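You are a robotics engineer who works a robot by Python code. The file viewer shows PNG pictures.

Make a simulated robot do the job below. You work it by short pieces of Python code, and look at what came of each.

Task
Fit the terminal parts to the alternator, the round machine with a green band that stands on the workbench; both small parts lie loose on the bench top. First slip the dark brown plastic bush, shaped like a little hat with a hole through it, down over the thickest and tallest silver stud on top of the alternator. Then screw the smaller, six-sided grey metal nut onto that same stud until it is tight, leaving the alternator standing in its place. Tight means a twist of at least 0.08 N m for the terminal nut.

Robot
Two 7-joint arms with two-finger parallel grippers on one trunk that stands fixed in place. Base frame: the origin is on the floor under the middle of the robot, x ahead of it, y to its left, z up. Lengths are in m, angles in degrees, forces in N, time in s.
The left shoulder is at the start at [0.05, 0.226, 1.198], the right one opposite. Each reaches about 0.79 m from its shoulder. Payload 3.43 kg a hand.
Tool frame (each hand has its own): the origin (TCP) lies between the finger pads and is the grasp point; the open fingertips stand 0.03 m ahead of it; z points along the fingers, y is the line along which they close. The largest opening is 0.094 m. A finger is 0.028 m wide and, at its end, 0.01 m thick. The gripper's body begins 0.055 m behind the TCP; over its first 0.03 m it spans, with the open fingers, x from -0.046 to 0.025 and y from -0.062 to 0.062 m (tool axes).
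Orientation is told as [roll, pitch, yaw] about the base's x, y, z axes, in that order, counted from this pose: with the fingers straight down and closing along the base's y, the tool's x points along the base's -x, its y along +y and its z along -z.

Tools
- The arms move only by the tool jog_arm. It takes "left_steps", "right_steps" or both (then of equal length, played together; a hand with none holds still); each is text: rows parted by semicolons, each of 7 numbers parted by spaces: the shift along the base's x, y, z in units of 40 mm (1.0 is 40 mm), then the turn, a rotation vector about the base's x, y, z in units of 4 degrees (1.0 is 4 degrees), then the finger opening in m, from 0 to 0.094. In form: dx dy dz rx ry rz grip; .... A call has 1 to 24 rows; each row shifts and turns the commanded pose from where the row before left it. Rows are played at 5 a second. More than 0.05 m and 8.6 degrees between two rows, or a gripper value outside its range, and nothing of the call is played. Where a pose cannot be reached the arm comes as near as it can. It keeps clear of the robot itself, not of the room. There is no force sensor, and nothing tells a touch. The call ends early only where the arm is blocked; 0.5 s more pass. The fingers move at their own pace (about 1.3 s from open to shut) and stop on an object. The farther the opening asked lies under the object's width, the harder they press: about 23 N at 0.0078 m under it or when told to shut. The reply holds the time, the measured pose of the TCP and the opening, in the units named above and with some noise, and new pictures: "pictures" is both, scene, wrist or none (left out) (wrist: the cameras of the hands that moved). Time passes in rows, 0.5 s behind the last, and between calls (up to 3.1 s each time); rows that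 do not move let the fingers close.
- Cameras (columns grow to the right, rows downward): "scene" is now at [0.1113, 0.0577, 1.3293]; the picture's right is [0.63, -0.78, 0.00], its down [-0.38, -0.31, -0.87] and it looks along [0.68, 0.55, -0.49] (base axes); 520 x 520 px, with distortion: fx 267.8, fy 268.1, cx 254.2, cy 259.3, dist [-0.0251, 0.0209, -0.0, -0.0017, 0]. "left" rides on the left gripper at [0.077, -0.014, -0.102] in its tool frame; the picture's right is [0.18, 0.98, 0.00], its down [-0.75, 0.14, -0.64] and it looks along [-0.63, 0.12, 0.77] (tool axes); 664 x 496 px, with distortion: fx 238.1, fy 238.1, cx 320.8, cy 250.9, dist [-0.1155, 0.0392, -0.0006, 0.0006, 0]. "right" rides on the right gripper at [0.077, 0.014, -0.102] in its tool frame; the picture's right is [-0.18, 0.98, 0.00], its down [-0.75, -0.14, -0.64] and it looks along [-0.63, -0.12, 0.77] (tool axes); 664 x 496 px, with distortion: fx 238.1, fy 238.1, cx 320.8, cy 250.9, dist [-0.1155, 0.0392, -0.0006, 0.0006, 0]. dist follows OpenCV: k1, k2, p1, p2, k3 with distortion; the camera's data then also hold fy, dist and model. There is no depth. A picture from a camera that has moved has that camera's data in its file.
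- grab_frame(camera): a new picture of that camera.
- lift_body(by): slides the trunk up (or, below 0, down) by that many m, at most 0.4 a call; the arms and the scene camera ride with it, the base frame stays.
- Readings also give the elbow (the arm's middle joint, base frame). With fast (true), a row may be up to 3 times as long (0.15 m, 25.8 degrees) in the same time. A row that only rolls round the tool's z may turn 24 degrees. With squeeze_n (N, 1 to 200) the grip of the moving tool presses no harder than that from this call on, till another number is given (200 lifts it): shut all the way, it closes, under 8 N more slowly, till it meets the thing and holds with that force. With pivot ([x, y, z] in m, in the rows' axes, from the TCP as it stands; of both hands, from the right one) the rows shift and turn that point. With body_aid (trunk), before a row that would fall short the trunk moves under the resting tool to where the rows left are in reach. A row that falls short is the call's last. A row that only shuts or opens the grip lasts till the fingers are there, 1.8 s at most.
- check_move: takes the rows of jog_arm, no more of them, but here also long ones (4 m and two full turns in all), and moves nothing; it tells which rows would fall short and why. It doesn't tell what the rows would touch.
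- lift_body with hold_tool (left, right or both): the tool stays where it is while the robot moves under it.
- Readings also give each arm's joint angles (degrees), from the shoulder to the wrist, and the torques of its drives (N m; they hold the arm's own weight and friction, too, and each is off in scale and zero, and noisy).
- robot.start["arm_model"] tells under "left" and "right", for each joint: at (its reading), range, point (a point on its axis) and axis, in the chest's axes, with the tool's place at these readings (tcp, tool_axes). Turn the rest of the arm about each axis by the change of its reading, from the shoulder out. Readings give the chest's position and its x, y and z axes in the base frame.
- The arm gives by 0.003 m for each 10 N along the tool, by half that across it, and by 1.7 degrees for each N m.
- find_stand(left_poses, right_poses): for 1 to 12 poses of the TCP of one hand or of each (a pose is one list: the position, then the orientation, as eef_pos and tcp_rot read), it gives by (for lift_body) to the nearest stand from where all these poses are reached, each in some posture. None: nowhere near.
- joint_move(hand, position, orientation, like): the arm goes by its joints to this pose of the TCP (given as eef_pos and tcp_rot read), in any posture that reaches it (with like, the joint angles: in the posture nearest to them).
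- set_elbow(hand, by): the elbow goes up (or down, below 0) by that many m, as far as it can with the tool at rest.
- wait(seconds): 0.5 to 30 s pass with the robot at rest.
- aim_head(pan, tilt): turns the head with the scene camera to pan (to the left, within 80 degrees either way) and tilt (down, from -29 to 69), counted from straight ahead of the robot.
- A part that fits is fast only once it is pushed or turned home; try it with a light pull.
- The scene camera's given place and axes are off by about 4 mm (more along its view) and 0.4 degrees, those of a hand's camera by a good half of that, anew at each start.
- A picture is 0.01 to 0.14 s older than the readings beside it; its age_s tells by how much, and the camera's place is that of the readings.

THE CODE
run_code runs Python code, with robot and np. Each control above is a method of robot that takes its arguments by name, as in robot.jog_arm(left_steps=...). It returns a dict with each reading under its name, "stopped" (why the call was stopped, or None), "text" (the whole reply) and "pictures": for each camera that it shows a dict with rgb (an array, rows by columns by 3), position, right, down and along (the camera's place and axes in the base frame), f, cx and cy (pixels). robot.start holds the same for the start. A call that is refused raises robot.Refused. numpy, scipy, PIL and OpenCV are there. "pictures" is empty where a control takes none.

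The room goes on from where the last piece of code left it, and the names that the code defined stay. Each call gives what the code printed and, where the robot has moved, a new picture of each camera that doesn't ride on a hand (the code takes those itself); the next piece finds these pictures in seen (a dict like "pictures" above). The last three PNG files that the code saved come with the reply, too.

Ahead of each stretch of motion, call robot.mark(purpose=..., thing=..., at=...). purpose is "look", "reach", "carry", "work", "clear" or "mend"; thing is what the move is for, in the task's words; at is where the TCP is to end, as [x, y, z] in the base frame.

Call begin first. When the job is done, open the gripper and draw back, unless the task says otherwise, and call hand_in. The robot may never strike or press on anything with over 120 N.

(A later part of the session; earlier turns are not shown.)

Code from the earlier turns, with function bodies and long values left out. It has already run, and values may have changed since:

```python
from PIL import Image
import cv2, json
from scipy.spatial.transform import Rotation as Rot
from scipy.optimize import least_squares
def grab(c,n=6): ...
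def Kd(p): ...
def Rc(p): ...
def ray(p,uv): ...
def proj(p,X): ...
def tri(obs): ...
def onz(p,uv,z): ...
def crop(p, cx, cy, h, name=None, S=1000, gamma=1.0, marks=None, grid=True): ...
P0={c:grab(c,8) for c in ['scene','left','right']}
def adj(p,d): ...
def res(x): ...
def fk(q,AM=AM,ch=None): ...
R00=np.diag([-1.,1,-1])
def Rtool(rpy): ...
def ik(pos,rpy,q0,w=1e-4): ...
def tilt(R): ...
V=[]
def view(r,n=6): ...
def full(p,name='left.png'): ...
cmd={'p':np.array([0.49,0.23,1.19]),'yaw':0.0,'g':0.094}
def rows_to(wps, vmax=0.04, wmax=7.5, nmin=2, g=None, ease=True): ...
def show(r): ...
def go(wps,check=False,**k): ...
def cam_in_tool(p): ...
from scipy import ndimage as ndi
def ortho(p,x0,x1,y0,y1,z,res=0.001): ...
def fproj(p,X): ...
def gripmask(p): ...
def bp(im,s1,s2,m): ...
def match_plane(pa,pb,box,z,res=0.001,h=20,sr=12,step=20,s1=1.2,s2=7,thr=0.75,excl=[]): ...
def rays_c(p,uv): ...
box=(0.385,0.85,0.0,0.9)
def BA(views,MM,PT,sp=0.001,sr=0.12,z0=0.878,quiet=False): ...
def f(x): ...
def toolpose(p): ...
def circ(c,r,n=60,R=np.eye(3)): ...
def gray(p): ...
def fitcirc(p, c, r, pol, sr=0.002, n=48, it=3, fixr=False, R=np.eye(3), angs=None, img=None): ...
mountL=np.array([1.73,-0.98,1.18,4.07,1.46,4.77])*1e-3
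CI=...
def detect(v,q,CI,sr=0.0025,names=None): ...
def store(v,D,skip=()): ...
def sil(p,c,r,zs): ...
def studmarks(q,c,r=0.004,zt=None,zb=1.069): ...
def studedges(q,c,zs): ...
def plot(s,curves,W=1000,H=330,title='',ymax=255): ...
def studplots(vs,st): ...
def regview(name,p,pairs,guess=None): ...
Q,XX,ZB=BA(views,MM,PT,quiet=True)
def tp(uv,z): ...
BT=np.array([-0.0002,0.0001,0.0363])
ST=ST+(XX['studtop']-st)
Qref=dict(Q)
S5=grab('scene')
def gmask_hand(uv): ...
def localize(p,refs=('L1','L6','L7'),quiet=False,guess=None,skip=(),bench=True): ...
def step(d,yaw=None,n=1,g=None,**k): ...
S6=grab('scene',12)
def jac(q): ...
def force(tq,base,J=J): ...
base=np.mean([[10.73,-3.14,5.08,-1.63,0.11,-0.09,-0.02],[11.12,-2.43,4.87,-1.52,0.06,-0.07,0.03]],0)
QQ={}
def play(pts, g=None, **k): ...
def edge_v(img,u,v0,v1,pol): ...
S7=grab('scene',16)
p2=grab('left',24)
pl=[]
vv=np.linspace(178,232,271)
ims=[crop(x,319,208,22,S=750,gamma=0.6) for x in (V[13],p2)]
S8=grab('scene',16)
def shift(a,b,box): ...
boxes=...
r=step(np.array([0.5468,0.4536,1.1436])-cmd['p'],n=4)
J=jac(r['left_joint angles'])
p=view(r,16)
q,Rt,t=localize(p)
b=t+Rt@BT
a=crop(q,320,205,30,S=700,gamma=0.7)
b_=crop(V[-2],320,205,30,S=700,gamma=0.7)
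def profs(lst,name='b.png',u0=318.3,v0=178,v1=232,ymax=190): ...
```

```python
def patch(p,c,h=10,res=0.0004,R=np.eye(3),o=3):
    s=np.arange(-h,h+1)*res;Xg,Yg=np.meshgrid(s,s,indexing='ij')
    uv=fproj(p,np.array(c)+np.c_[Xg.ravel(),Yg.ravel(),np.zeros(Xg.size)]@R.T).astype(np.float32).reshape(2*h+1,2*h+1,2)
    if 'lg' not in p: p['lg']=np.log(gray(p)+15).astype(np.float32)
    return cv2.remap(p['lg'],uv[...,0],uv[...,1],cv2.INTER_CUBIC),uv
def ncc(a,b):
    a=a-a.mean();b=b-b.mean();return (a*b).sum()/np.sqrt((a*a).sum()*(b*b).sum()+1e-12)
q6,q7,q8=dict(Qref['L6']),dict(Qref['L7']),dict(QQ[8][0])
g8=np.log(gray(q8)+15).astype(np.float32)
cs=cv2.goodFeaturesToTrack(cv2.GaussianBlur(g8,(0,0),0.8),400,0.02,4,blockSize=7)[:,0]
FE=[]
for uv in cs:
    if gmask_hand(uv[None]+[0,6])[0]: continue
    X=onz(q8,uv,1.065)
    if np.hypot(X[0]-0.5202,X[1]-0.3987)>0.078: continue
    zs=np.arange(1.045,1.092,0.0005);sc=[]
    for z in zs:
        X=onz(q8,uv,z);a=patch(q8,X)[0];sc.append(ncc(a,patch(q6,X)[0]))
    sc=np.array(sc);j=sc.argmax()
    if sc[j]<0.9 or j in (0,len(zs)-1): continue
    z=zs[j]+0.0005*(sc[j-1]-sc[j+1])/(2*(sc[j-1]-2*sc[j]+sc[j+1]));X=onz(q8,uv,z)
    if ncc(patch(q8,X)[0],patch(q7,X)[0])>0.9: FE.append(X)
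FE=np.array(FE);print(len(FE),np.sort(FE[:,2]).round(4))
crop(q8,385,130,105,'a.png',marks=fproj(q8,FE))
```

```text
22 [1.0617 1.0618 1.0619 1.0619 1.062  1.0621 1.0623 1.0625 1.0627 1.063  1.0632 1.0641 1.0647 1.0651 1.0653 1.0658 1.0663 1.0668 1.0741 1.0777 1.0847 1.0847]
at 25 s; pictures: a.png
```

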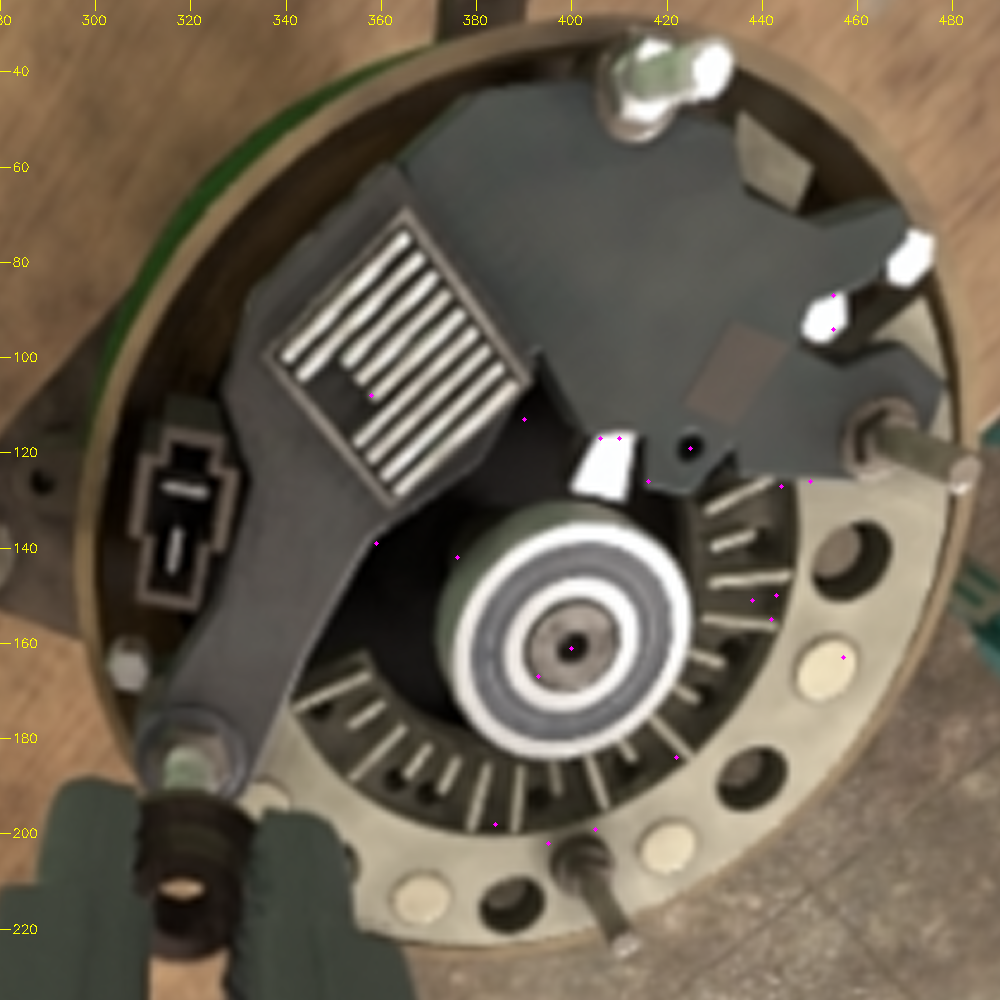

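```python
cand=[(350,103,1.074),(366,84,1.074),(372,110,1.074),(364,120,1.074),(425,119,1.066),(435,103,1.066),(443,60,1.062),(352,180,1.062),(366,188,1.062),(384,190,1.062),(408,185,1.062),(425,170,1.062),(437,152,1.062),(436,135,1.062),(408,123,1.075),(343,170,1.062)]
FE=[]
for u,v,z0 in cand:
    zs=z0+np.arange(-0.01,0.0101,0.0005);sc=np.array([ncc(patch(q8,onz(q8,(u,v),z),14)[0],patch(q6,onz(q8,(u,v),z),14)[0]) for z in zs]);j=sc.argmax()
    if j in (0,len(zs)-1): continue
    z=zs[j]+0.0005*(sc[j-1]-sc[j+1])/(2*(sc[j-1]-2*sc[j]+sc[j+1]));X=onz(q8,(u,v),z)
    print((u,v),X.round(4),round(sc[j],2),round(ncc(patch(q8,X,14)[0],patch(q7,X,14)[0]),2))
    if sc[j]>0.75: FE.append(X)
FE=np.array(FE);AC=np.array([0.5202,0.3987,0])
def alt(X,a): # alternator frame -> world
    return (np.atleast_2d(X)-AC)@Rot.from_rotvec([0,0,a[2]]).as_matrix().T+AC+[a[0],a[1],0]
def inalt(q,a): # camera expressed in the alternator's frame
    R=Rot.from_rotvec([0,0,a[2]]).as_matrix();qq=dict(q)
    qq['position']=R.T@(q['position']-AC-[a[0],a[1],0])+AC
    for k in ['right','down','along']: qq[k]=R.T@q[k]
    return qq
def track(qa,X,ref,h=14,sr=5):
    A=patch(ref,X,h)[0];B,uv=patch(qa,X,h+sr)
    if gmask_hand(uv[sr:-sr,sr:-sr].reshape(-1,2)).mean()>0.02 or uv.min()<2: return None
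    c=cv2.matchTemplate(B,A,cv2.TM_CCOEFF_NORMED);a,b=np.unravel_index(c.argmax(),c.shape)
    if c.max()<0.75 or min(a,b)<1 or max(a,b)>2*sr-1: return None
    n=c[a-1:a+2,b-1:b+2].astype(float);g=np.array([n[2,1]-n[0,1],n[1,2]-n[1,0]])/2
    H=np.array([[n[2,1]+n[0,1]-2*n[1,1],(n[2,2]+n[0,0]-n[0,2]-n[2,0])/4],[0,n[1,2]+n[1,0]-2*n[1,1]]]);H[1,0]=H[0,1]
    d=-np.linalg.solve(H,g)
    if np.abs(d).max()>1: return None
    return fproj(qa,X+np.r_[(np.array([a,b])-sr+d)*0.0004,0])[0]
ALT=np.zeros(3);EXC=[(0.603,0.16,0.03),(0.52,0.4,0.11),(0.47,0.59,0.02)]
def loc2(p,a0=None,quiet=False,refs=('L1','L6','L7')):
    gray(p);p['lg']=np.log(p['g']+15).astype(np.float32)
    q0_=adj(p,mountL);a0=ALT if a0 is None else a0;x=np.r_[np.zeros(6),a0];q=q0_;Bm=None
    for it,sr in enumerate([0.0025,0.0015,0.0012]):
        qa=inalt(q,x[6:]);ob=[]
        for n,(c,r,pol) in CI.items():
            cu=fproj(qa,circ(c,r,24))
            if gmask_hand(cu).mean()>0.15 or cu[:,1].min()<3 or cu[:,0].max()>660 or cu[:,0].min()<3 or (it==0 and n[0]=='b'): continue
            o=fitcirc(qa,c,r,pol,sr=sr)
            if o is None or o[4]<0.8 or o[2]>0.2 or abs(o[1]-r)>0.0006: continue
            ob.append((n,c,fproj(qa,o[0])[0]))
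        ref=min([q6,q8],key=lambda k:np.linalg.norm(k['position'][:2]-q['position'][:2]))
        for j,X in enumerate(FE):
            uv=track(qa,X,ref,sr=8 if it==0 else 4)
            if uv is not None: ob.append(('f%d'%j,X,uv))
        if it<2:
            Bm=[]
            for v in refs:
                m=match_plane(Qref[v],q,box,ZB,excl=EXC,s1=1.5,sr=7,step=24)
                if len(m):
                    d=rays_c(Qref[v],m[:,:2])@Rc(Qref[v]);X=Qref[v]['position']+d*((ZB-Qref[v]['position'][2])/d[:,2])[:,None];Bm.append(np.c_[X,m[:,2:]])
            Bm=np.vstack(Bm) if Bm else np.zeros((0,5))
        OX=np.array([o[1] for o in ob]).reshape(-1,3);OU=np.array([o[2] for o in ob]).reshape(-1,2)
        def f(x):
            qq=adj(q0_,x[:6]);r=[x[:3]/0.0012,x[3:6]/np.radians(0.12),(x[6:]-a0)/[0.0005,0.0005,0.03]]
            if len(OX): e=(fproj(qq,alt(OX,x[6:]))-OU).ravel()/0.15;r.append(np.sign(e)*np.sqrt(4*np.log1p(e*e/4)))
            if len(Bm): e=(fproj(qq,Bm[:,:3])-Bm[:,3:]).ravel()/0.5;r.append(np.sign(e)*np.sqrt(np.log1p(e*e)))
            return np.concatenate(r)
        o=least_squares(f,x,x_scale=1e-3);x=o.x;q=adj(q0_,x[:6])
    Rt,t=toolpose(q);a=x[6:]
    if not quiet:
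        e=fproj(q,alt(OX,a))-OU if len(OX) else np.zeros(1)
        print('loc',len(ob),len(Bm),'rms',np.sqrt(np.mean(e**2)).round(2),'alt mm,deg',(a[:2]*1000).round(2),np.degrees(a[2]).round(2),'tool',t.round(4),Rot.from_matrix(Rt@R00).as_euler('xyz',degrees=True).round(2))
    return q,Rt,t,a
for i in range(8,17):
    q,Rt,t,a=QQ[i]=loc2(V[i]);s=alt(ST,a)[0];print('   ',i,'stud in tool mm',(Rt.T@(s-t)*1000).round(2),'flat far px',fproj(q,circ(s,0.00305,90))[:,1].max().round(2),'u',fproj(q,s)[0,0].round(2))
```

```text
(350, 103) [0.5688 0.3961 1.0737] 0.79 0.96
(366, 84) [0.5688 0.382  1.0741] 0.65 0.96
(372, 110) [0.5552 0.3897 1.074 ] 0.9 0.93
(364, 120) [0.5547 0.3973 1.0738] 0.79 0.92
(425, 119) [0.5215 0.3685 1.0663] 0.85 0.98
(435, 103) [0.5237 0.3574 1.064 ] 0.31 0.93
(443, 60) [0.539  0.3388 1.0595] 0.88 0.98
(352, 180) [0.5267 0.4353 1.0623] 0.79 0.98
(366, 188) [0.513  0.4327 1.0625] 0.57 0.96
(384, 190) [0.4999 0.4241 1.0619] 0.89 0.93
(408, 185) [0.4879 0.4078 1.0616] 0.6 0.81
(425, 170) [0.4862 0.3904 1.0588] 0.74 0.78
(437, 152) [0.4929 0.3755 1.0618] 0.88 0.99
(436, 135) [0.5041 0.3687 1.0615] 0.69 0.98
(408, 123) [0.5281 0.3782 1.0656] 0.83 0.99
(343, 170) [0.5381 0.4339 1.0628] 0.82 0.97
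loc 14 251 rms 0.06 alt mm,deg [ 0.07 -0.08] -0.01 tool [0.5471 0.4532 1.1425] [-3.0000e-02  2.5000e-01  1.2004e+02]
    8 stud in tool mm [ 0.13  0.83 37.92] flat far px 209.7 u 319.53
loc 14 256 rms 0.3 alt mm,deg [ 0.03 -0.08] -0.02 tool [0.5464 0.4522 1.1427] [-7.0e-02  2.4e-01  1.2e+02]
    9 stud in tool mm [-0.33 -0.26 38.09] flat far px 209.92 u 317.79
loc 14 249 rms 0.25 alt mm,deg [ 0.07 -0.08] -0.04 tool [0.5463 0.4522 1.1395] [ -0.22   0.25 120.01]
    10 stud in tool mm [-0.33 -0.3  34.91] flat far px 212.32 u 317.71
loc 13 249 rms 0.07 alt mm,deg [ 0.08 -0.05] -0.06 tool [0.5466 0.4523 1.1395] [-9.0000e-02  2.8000e-01  1.2001e+02]
    11 stud in tool mm [-0.35 -0.1  34.92] flat far px 212.38 u 318.0
loc 13 290 rms 0.15 alt mm,deg [ 0.13 -0.13] -0.14 tool [0.5468 0.4526 1.1395] [-1.1000e-01  4.7000e-01  1.3413e+02]
    12 stud in tool mm [-0.19  0.24 34.91] flat far px 212.28 u 318.56
loc 11 304 rms 0.16 alt mm,deg [ 0.19 -0.23] 0.28 tool [0.5466 0.4525 1.1394] [ -0.19   0.26 141.9 ]
    13 stud in tool mm [-0.3   0.23 34.86] flat far px 212.45 u 318.52
loc 11 303 rms 0.17 alt mm,deg [ 0.15 -0.17] 0.51 tool [0.5465 0.4523 1.1386] [ -0.34   0.48 142.06]
    14 stud in tool mm [-0.78  0.17 34.02] flat far px 213.71 u 318.29
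loc 12 300 rms 0.24 alt mm,deg [ 0.14 -0.2 ] 0.52 tool [0.5465 0.4524 1.1385] [ -0.29   0.53 142.02]
    15 stud in tool mm [-0.75  0.18 33.9 ] flat far px 213.76 u 318.32
loc 11 298 rms 0.17 alt mm,deg [ 0.16 -0.17] 0.92 tool [0.5455 0.4523 1.1401] [8.0000e-02 1.8000e-01 1.4199e+02]
    16 stud in tool mm [-0.17 -0.69 35.53] flat far px 211.55 u 317.18
at 25 s; pictures: none, as the robot has not moved
```

```python
ALT=QQ[16][3].copy()
ty=np.array([-np.sin(np.radians(142)),np.cos(np.radians(142)),0]);TILT=2.7*ty
lever=np.array([0,0,-0.034]);dT=lever-Rot.from_rotvec(np.radians(TILT)).apply(lever)
d=np.array([0.00053,0.00059,-0.0003])+dT;print(d)
r=robot.jog_arm(left_steps=';'.join(["%.5f %.5f %.5f %.5f %.5f %.5f 0"%(*(d/0.04/2),*(TILT/4/2))]*2));cmd['p']=cmd['p']+d;show(r)
def status(r,tgt,n=12,img=True):
    p=view(r,n);i=len(V)-1;q,Rt,t,a=QQ[i]=loc2(p);s=alt(ST,a)[0];st_=Rt.T@(s-t)
    err=s-(t+Rt@tgt)
    print(i,'stud in tool mm',(st_*1000).round(2),'move needed mm',(err*1000).round(2),'F',force(r['left_joint torques'],base,jac(r['left_joint angles']))[0])
    if img: Image.fromarray(np.hstack([crop(V[-2],320,205,30,S=700,gamma=0.7),crop(q,320,205,30,S=700,gamma=0.7)])).save('a.png')
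    return err
TG=np.array([-0.00022,0.0001,0.034])
err=status(r,TG)
```

```text
[-0.00073209  0.00157606 -0.00033774]
t 25.7 None pos [0.5447, 0.4566, 1.143] rot [-0.2, 2.7, 141.9] w 0.0147 
 q [119.7, 46.9, -122.1, 50.2, -67.2, 93.3, -39.2] 
 tq [10.43, -3.2, 5.22, -1.82, 0.08, -0.05, -0.02] elbow [0.2454, 0.4345, 1.2972] cmd [0.5461 0.4552 1.1433] 142.0
loc 12 307 rms 0.32 alt mm,deg [ 0.18 -0.21] 0.91 tool [0.545  0.4541 1.1403] [-1.2000e-01  2.9700e+00  1.4209e+02]
17 stud in tool mm [-0.4   0.63 35.76] move needed mm [-0.39 -0.36 -1.77] F [ 0.07 -0.02 -0.35]
at 26 s; pictures: scene, a.png
```

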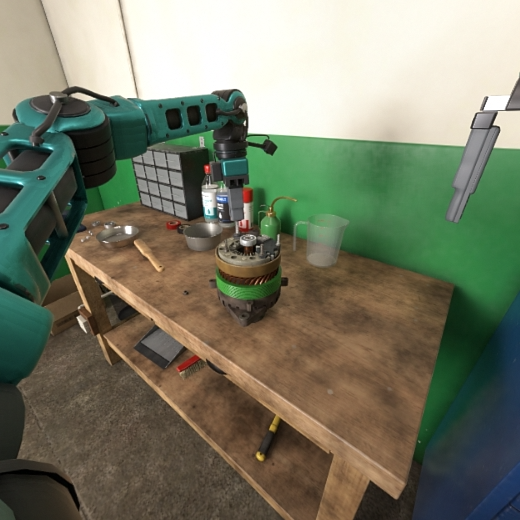

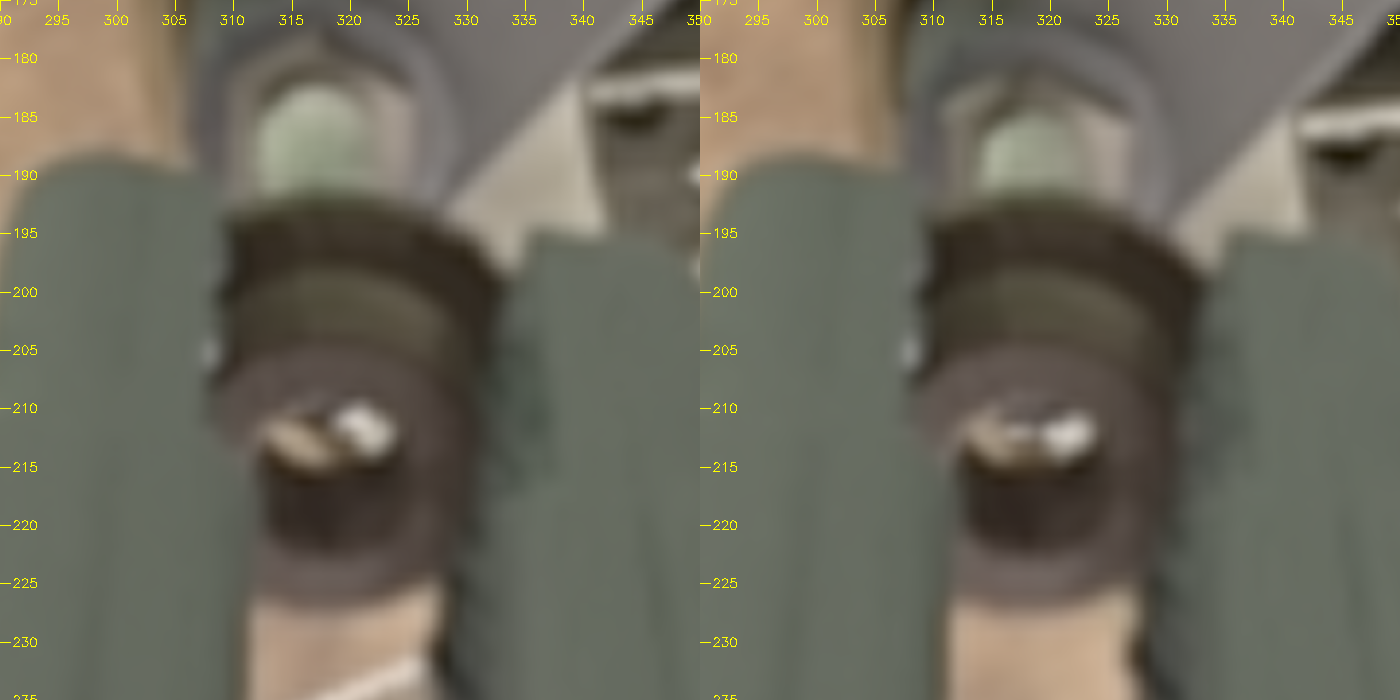

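```python
r=step([err[0]*0.75,err[1]*0.75,-0.0011],n=2)
err=status(r,TG)
```

```text
t 26.4 None pos [0.5454, 0.4547, 1.1416] rot [-0.2, 2.6, 141.9] w 0.0147 
 q [119.5, 46.9, -122.1, 50.4, -67.2, 93.1, -39.1] 
 tq [10.06, -2.75, 5.11, -1.53, 0.08, -0.06, 0.01] elbow [0.2459, 0.4359, 1.2949] cmd [0.5458 0.4549 1.1422] 142.0
loc 11 313 rms 0.19 alt mm,deg [ 0.17 -0.11] 0.93 tool [0.5452 0.4541 1.1389] [-1.4000e-01  2.9400e+00  1.4207e+02]
18 stud in tool mm [-0.54  0.59 34.31] move needed mm [-0.54 -0.2  -0.32] F [0.01 0.07 0.64]
at 26 s; pictures: scene, a.png
```

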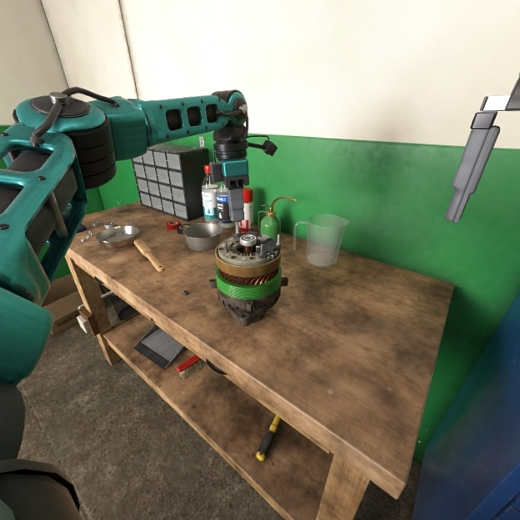

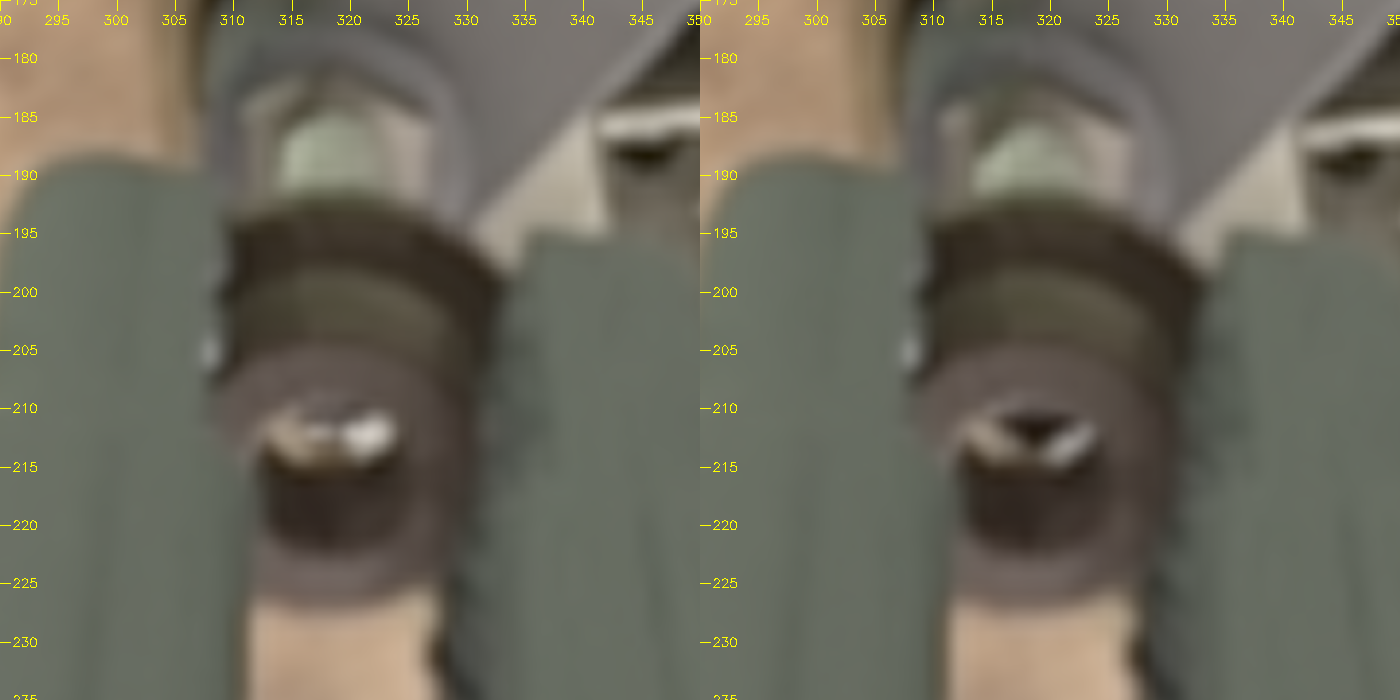

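```python
r=step([err[0]*0.9,err[1]*0.9,-0.0003],n=1)
err=status(r,TG)
```

```text
t 26.9 None pos [0.5447, 0.4545, 1.1418] rot [-0.2, 2.6, 141.9] w 0.0147 
 q [119.6, 47.2, -122.1, 51.0, -67.3, 93.0, -38.8] 
 tq [10.26, -2.75, 5.27, -1.63, 0.1, -0.1, 0.02] elbow [0.2427, 0.4368, 1.2966] cmd [0.5453 0.4547 1.1419] 142.0
loc 12 309 rms 0.28 alt mm,deg [ 0.19 -0.16] 0.88 tool [0.5443 0.4535 1.1378] [-1.3000e-01  2.9100e+00  1.4207e+02]
19 stud in tool mm [-0.07 -0.36 33.28] move needed mm [0.37 0.29 0.73] F [-0.14  0.11  0.13]
at 27 s; pictures: scene, a.png
```

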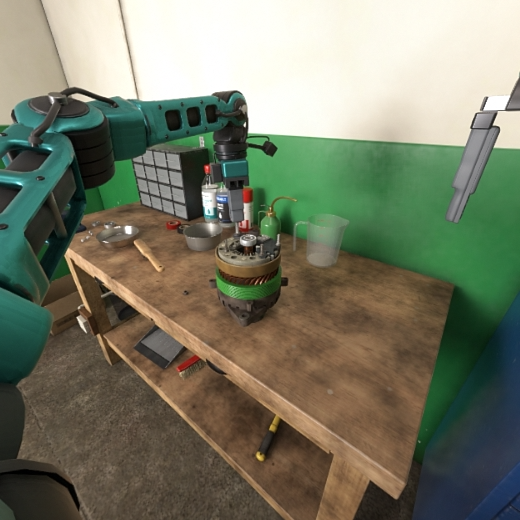

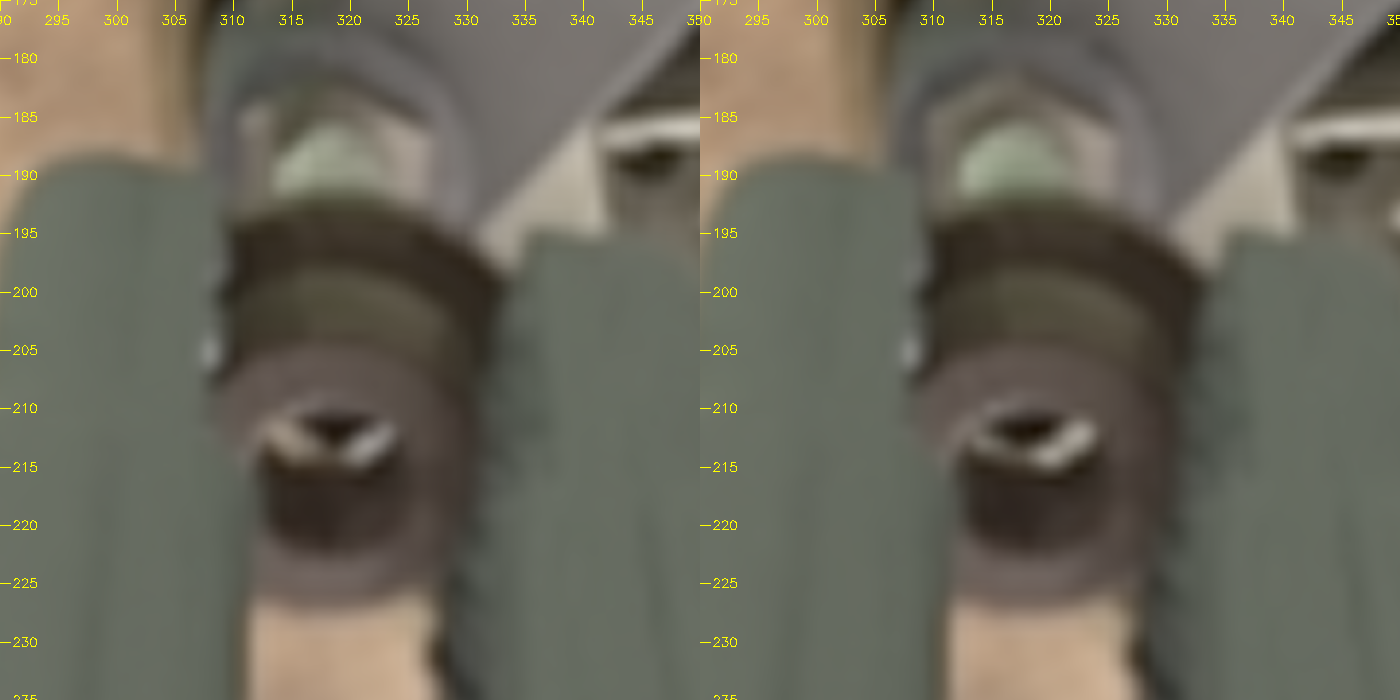

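```python
robot.mark(purpose="carry",thing="dark brown plastic bush",at=[0.545,0.4547,1.11])
r=step([0.00012,0.0001,-0.003],n=2)
err=status(r,TG)
```

```text
t 27.7 None pos [0.5436, 0.455, 1.1381] rot [-0.1, 2.6, 141.9] w 0.0147 
 q [119.3, 47.2, -122.1, 50.8, -67.3, 92.7, -38.9] 
 tq [10.89, -2.68, 5.25, -1.42, -0.01, -0.15, 0.06] elbow [0.244, 0.4381, 1.2969] cmd [0.5454 0.4548 1.1389] 142.0
loc 12 305 rms 0.19 alt mm,deg [ 0.11 -0.14] 0.94 tool [0.5448 0.4542 1.1352] [-8.000e-02  2.920e+00  1.421e+02]
20 stud in tool mm [-0.05  0.5  30.7 ] move needed mm [-0.25 -0.32  3.3 ] F [-0.32 -0.21 -0.14]
at 28 s; pictures: scene, a.png
```

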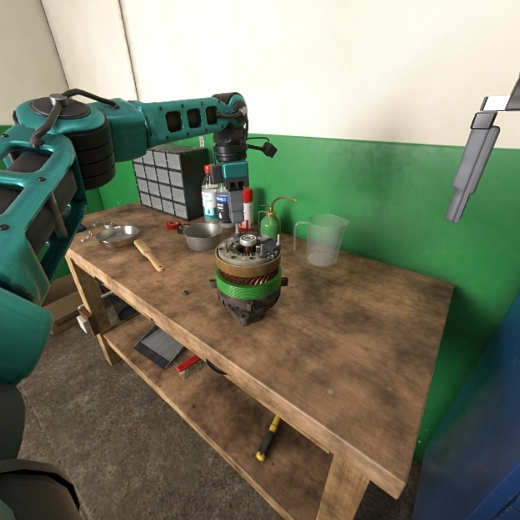

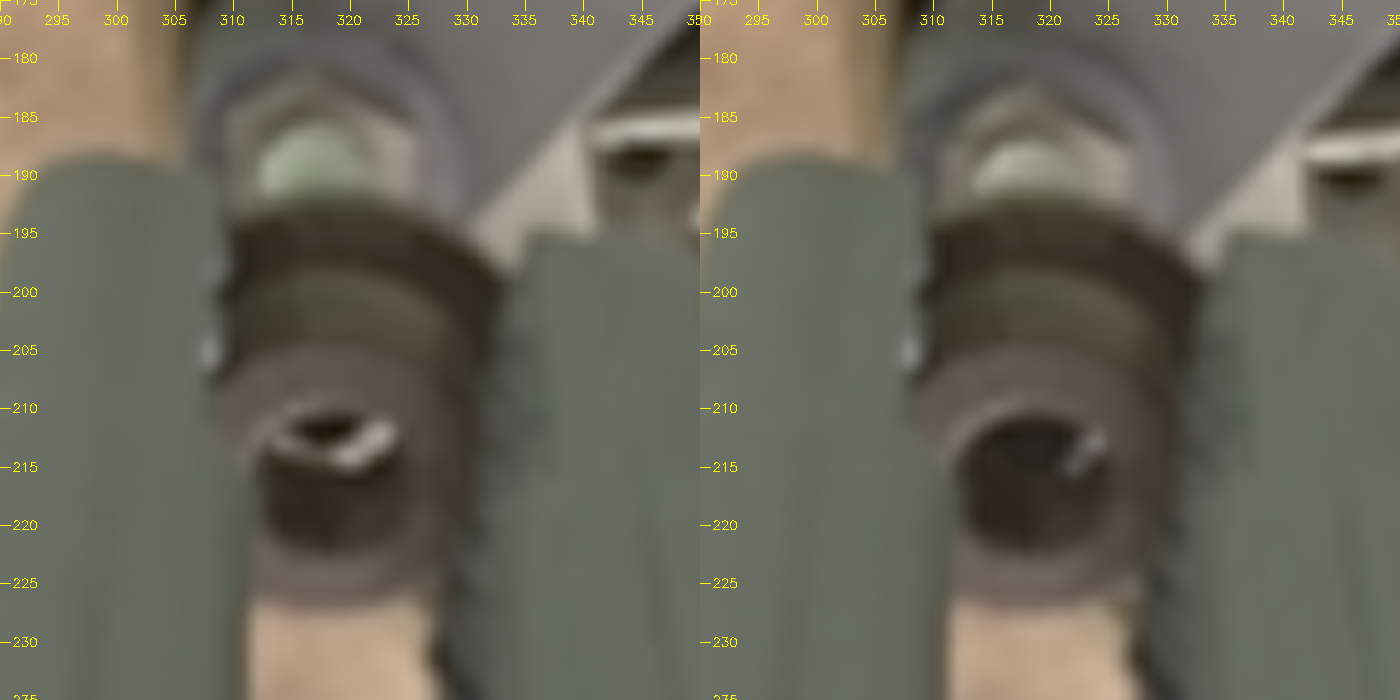

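```python
r=go([(cmd['p']+[-0.0001,-0.00015,-0.024],142)],vmax=0.005)
err=status(r,TG)
S9=grab('scene',10);crop(S9,237,228,18,'b.png',S=700,gamma=0.7)
```

```text
t 29.3 None pos [0.5442, 0.4553, 1.1144] rot [-0.2, 2.6, 141.9] w 0.0147 
 q [117.6, 49.0, -122.2, 54.0, -68.0, 89.8, -37.7] 
 tq [10.07, -2.54, 5.57, -1.57, 0.09, -0.17, -0.01] elbow [0.2461, 0.4425, 1.2873] cmd [0.5453 0.4547 1.1149] 142.0
loc 13 286 rms 0.41 alt mm,deg [ 0.25 -0.2 ] 1.26 tool [0.5438 0.4543 1.1116] [ -0.15   2.91 142.07]
21 stud in tool mm [ 1.78 -0.04  7.15] move needed mm [ 0.54 -0.34 26.91] F [-0.46  0.14  0.  ]
at 29 s; pictures: scene, a.png, b.png
```

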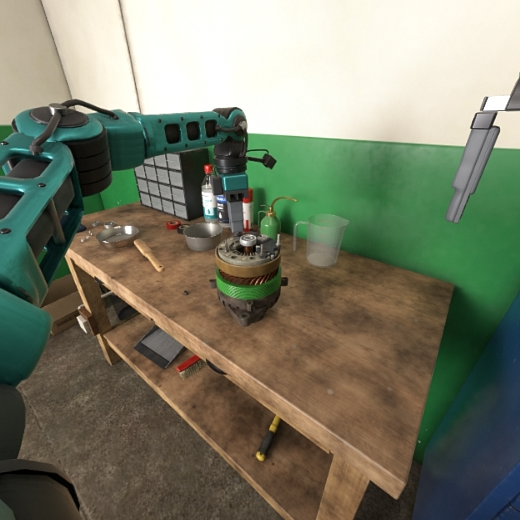

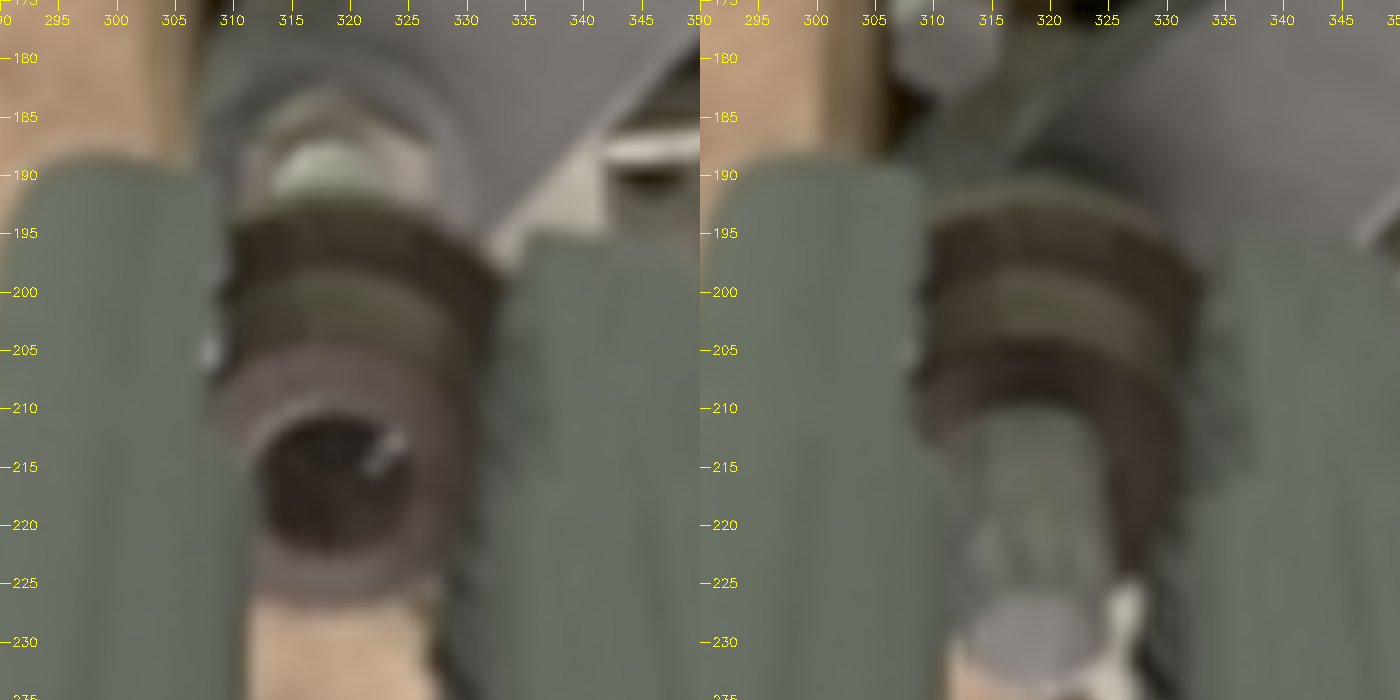

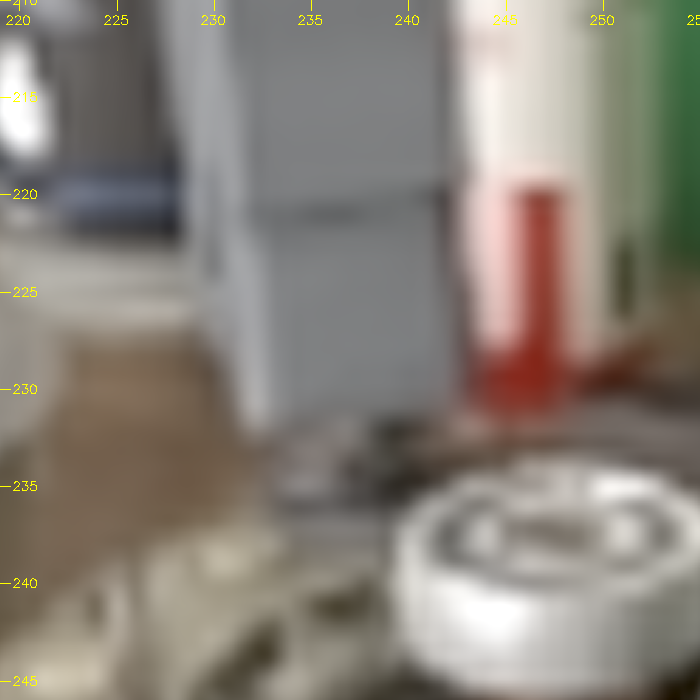

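```python
ALT=QQ[21][3].copy()
r=step([0.0005,-0.0003,-0.005],n=3)
err=status(r,TG)
S9=grab('scene',10);crop(S9,237,228,18,'b.png',S=700,gamma=0.7)
```

```text
t 30.1 None pos [0.5448, 0.4559, 1.1093] rot [-0.2, 2.6, 141.9] w 0.0147 
 q [116.9, 49.0, -122.1, 54.0, -68.0, 89.2, -37.7] 
 tq [10.14, -2.79, 5.59, -1.8, 0.08, -0.11, -0.01] elbow [0.2425, 0.444, 1.285] cmd [0.5458 0.4544 1.1099] 142.0
loc 11 281 rms 0.21 alt mm,deg [ 0.26 -0.12] 0.76 tool [0.5449 0.4543 1.106 ] [-1.0000e-01  2.8900e+00  1.4207e+02]
22 stud in tool mm [1.77 0.41 1.56] move needed mm [ 0.05 -0.51 32.5 ] F [-0.2   0.02 -0.53]
at 30 s; pictures: scene, a.png, b.png
```

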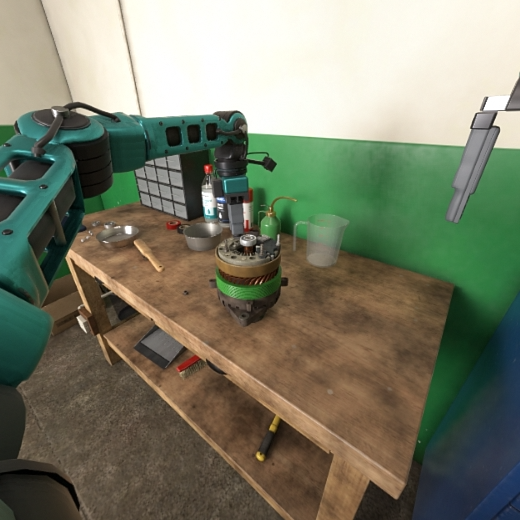

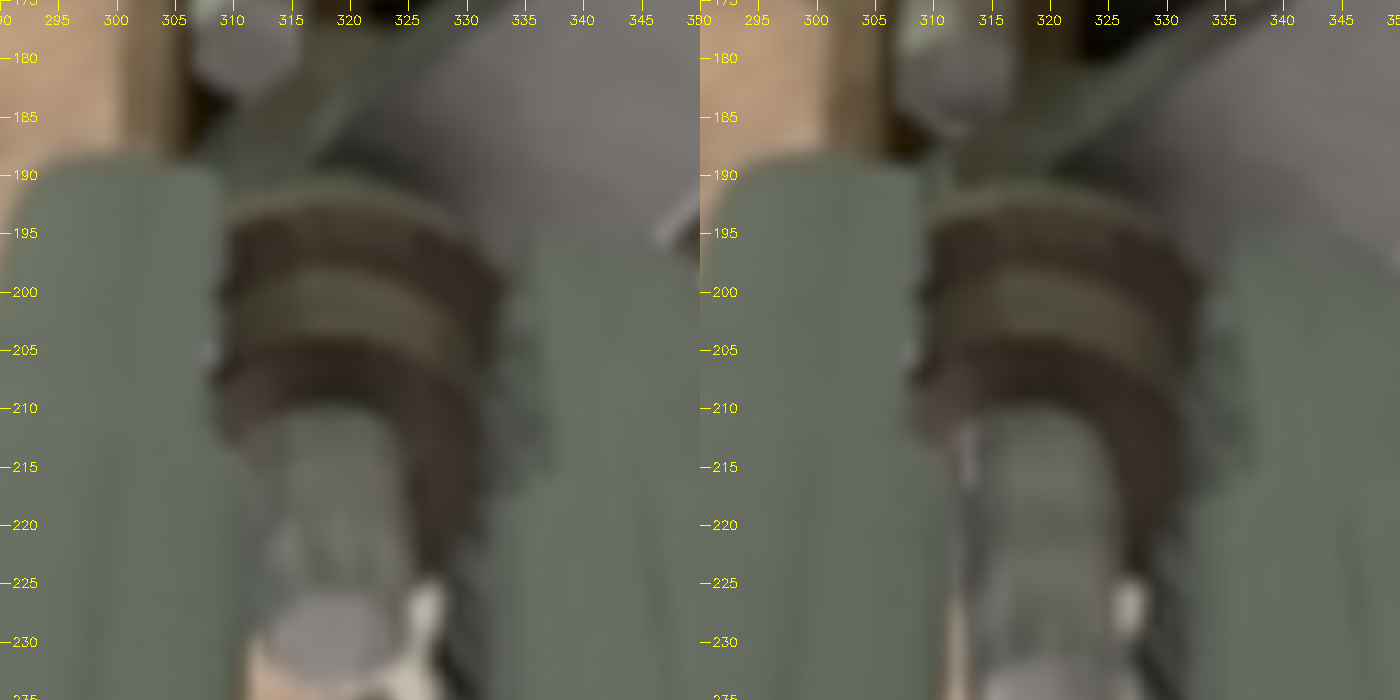

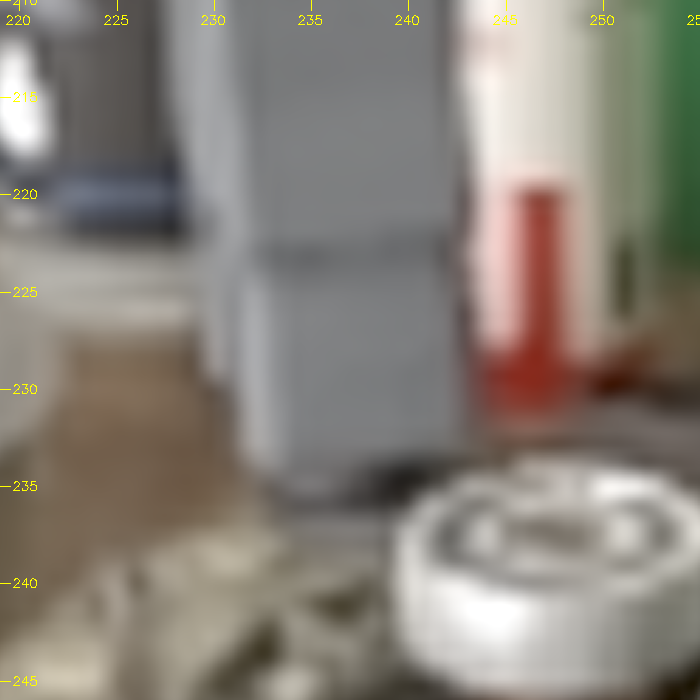

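```python
ALT=QQ[22][3].copy()
r=step([0.0,-0.0002,-0.003],n=2)
err=status(r,TG)
```

```text
t 30.8 None pos [0.5451, 0.4547, 1.1063] rot [-0.2, 2.6, 141.9] w 0.0147 
 q [116.7, 49.0, -122.1, 54.2, -68.1, 88.9, -37.6] 
 tq [10.27, -2.44, 5.57, -1.4, 0.04, -0.15, 0.03] elbow [0.2444, 0.4452, 1.2864] cmd [0.5458 0.4542 1.1069] 142.0
loc 12 277 rms 0.29 alt mm,deg [ 0.29 -0.17] 0.16 tool [0.5454 0.4536 1.1034] [-1.2000e-01  2.9000e+00  1.4207e+02]
23 stud in tool mm [ 1.73  0.09 -1.07] move needed mm [ 0.1  -0.16 35.13] F [-0.36  0.04 -0.04]
at 31 s; pictures: scene, a.png
```

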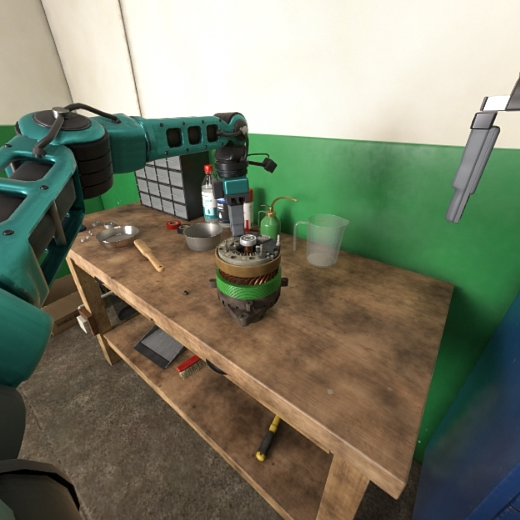

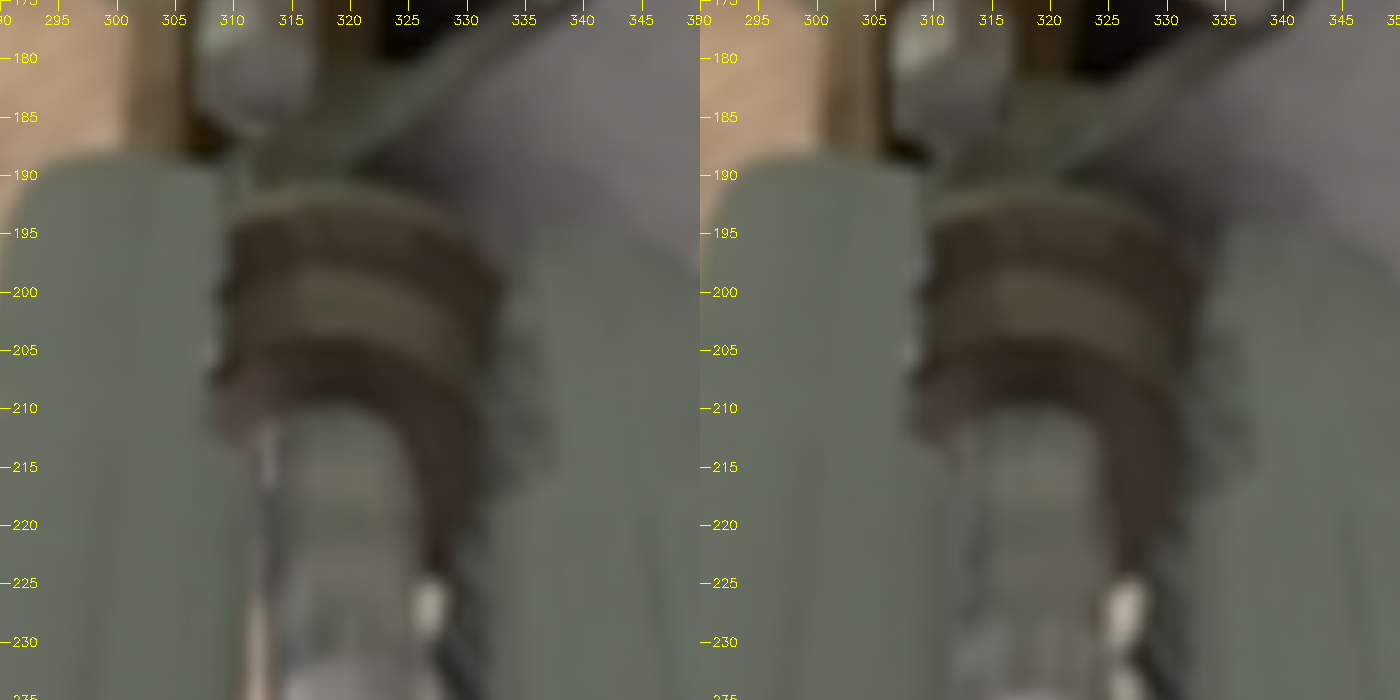

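```python
ALT=QQ[23][3].copy()
r=step([0.0,0.0,-0.0025],n=2)
err=status(r,TG)
```

```text
t 31.5 None pos [0.5453, 0.4543, 1.1057] rot [-0.2, 2.6, 141.9] w 0.0147 
 q [116.4, 49.2, -122.1, 54.4, -68.1, 88.5, -37.5] 
 tq [10.07, -2.48, 5.67, -1.45, 0.07, -0.16, 0.02] elbow [0.245, 0.4421, 1.2844] cmd [0.5458 0.4542 1.1044] 142.0
loc 12 274 rms 0.34 alt mm,deg [ 0.25 -0.15] 0.13 tool [0.5454 0.4537 1.101 ] [-1.4000e-01  2.9300e+00  1.4208e+02]
24 stud in tool mm [ 1.88  0.14 -3.44] move needed mm [ 0.06 -0.21 37.49] F [-0.41  0.15 -0.05]
at 31 s; pictures: scene, a.png
```

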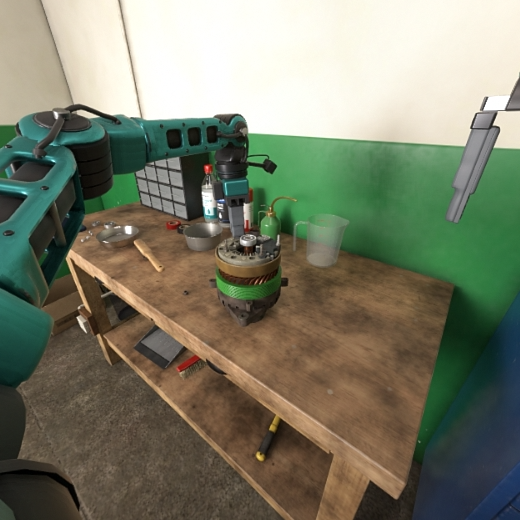

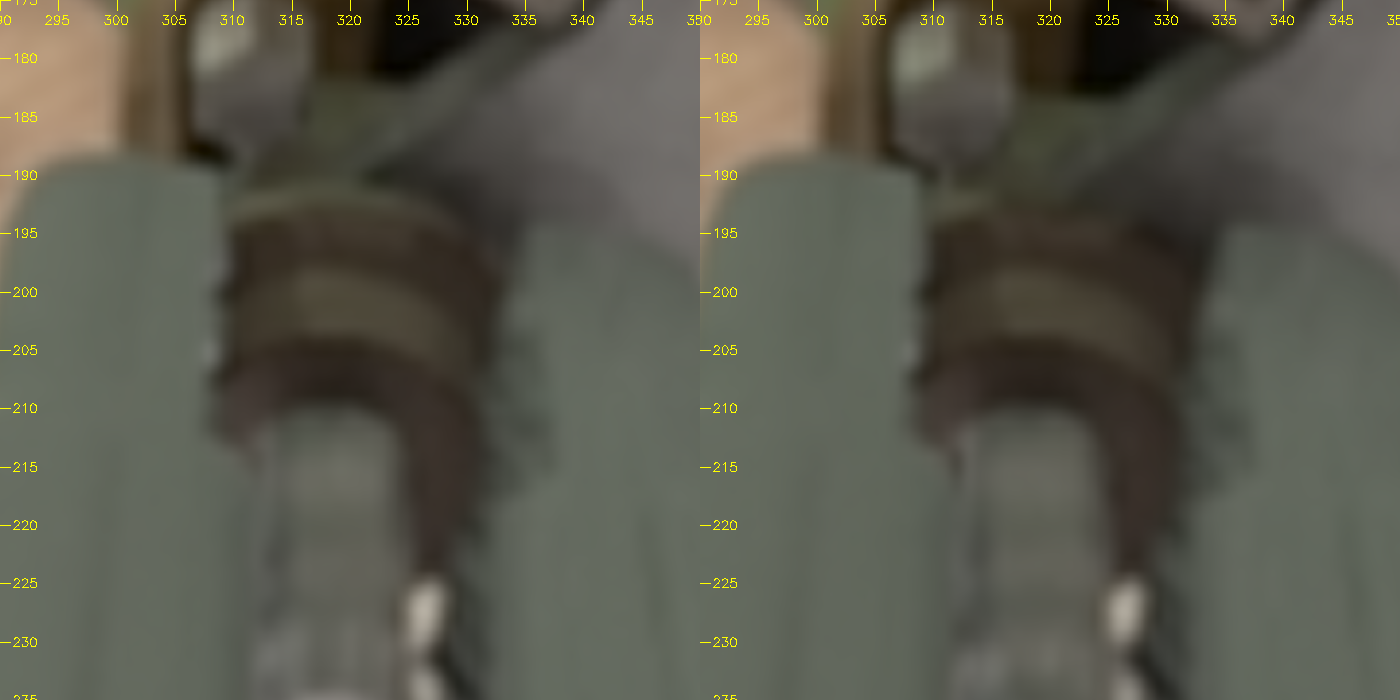

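```python
ALT=QQ[24][3].copy()
r=step([0.0,-0.0001,-0.0025],n=2)
err=status(r,TG)
S9=grab('scene',10);crop(S9,237,230,18,'b.png',S=700,gamma=0.7)
```

```text
t 32.1 None pos [0.5465, 0.4551, 1.1024] rot [-0.2, 2.6, 141.9] w 0.0147 
 q [116.2, 49.2, -122.1, 54.5, -68.2, 88.3, -37.5] 
 tq [9.93, -2.48, 5.55, -1.42, 0.08, -0.19, 0.02] elbow [0.2454, 0.4462, 1.2827] cmd [0.5458 0.4541 1.1019] 142.0
loc 11 271 rms 0.24 alt mm,deg [ 0.35 -0.11] 0.05 tool [0.5456 0.4537 1.0989] [-1.3000e-01  2.9100e+00  1.4207e+02]
25 stud in tool mm [ 2.01  0.14 -5.62] move needed mm [ 0.09 -0.23 39.68] F [-0.56  0.19  0.4 ]
at 32 s; pictures: scene, a.png, b.png
```

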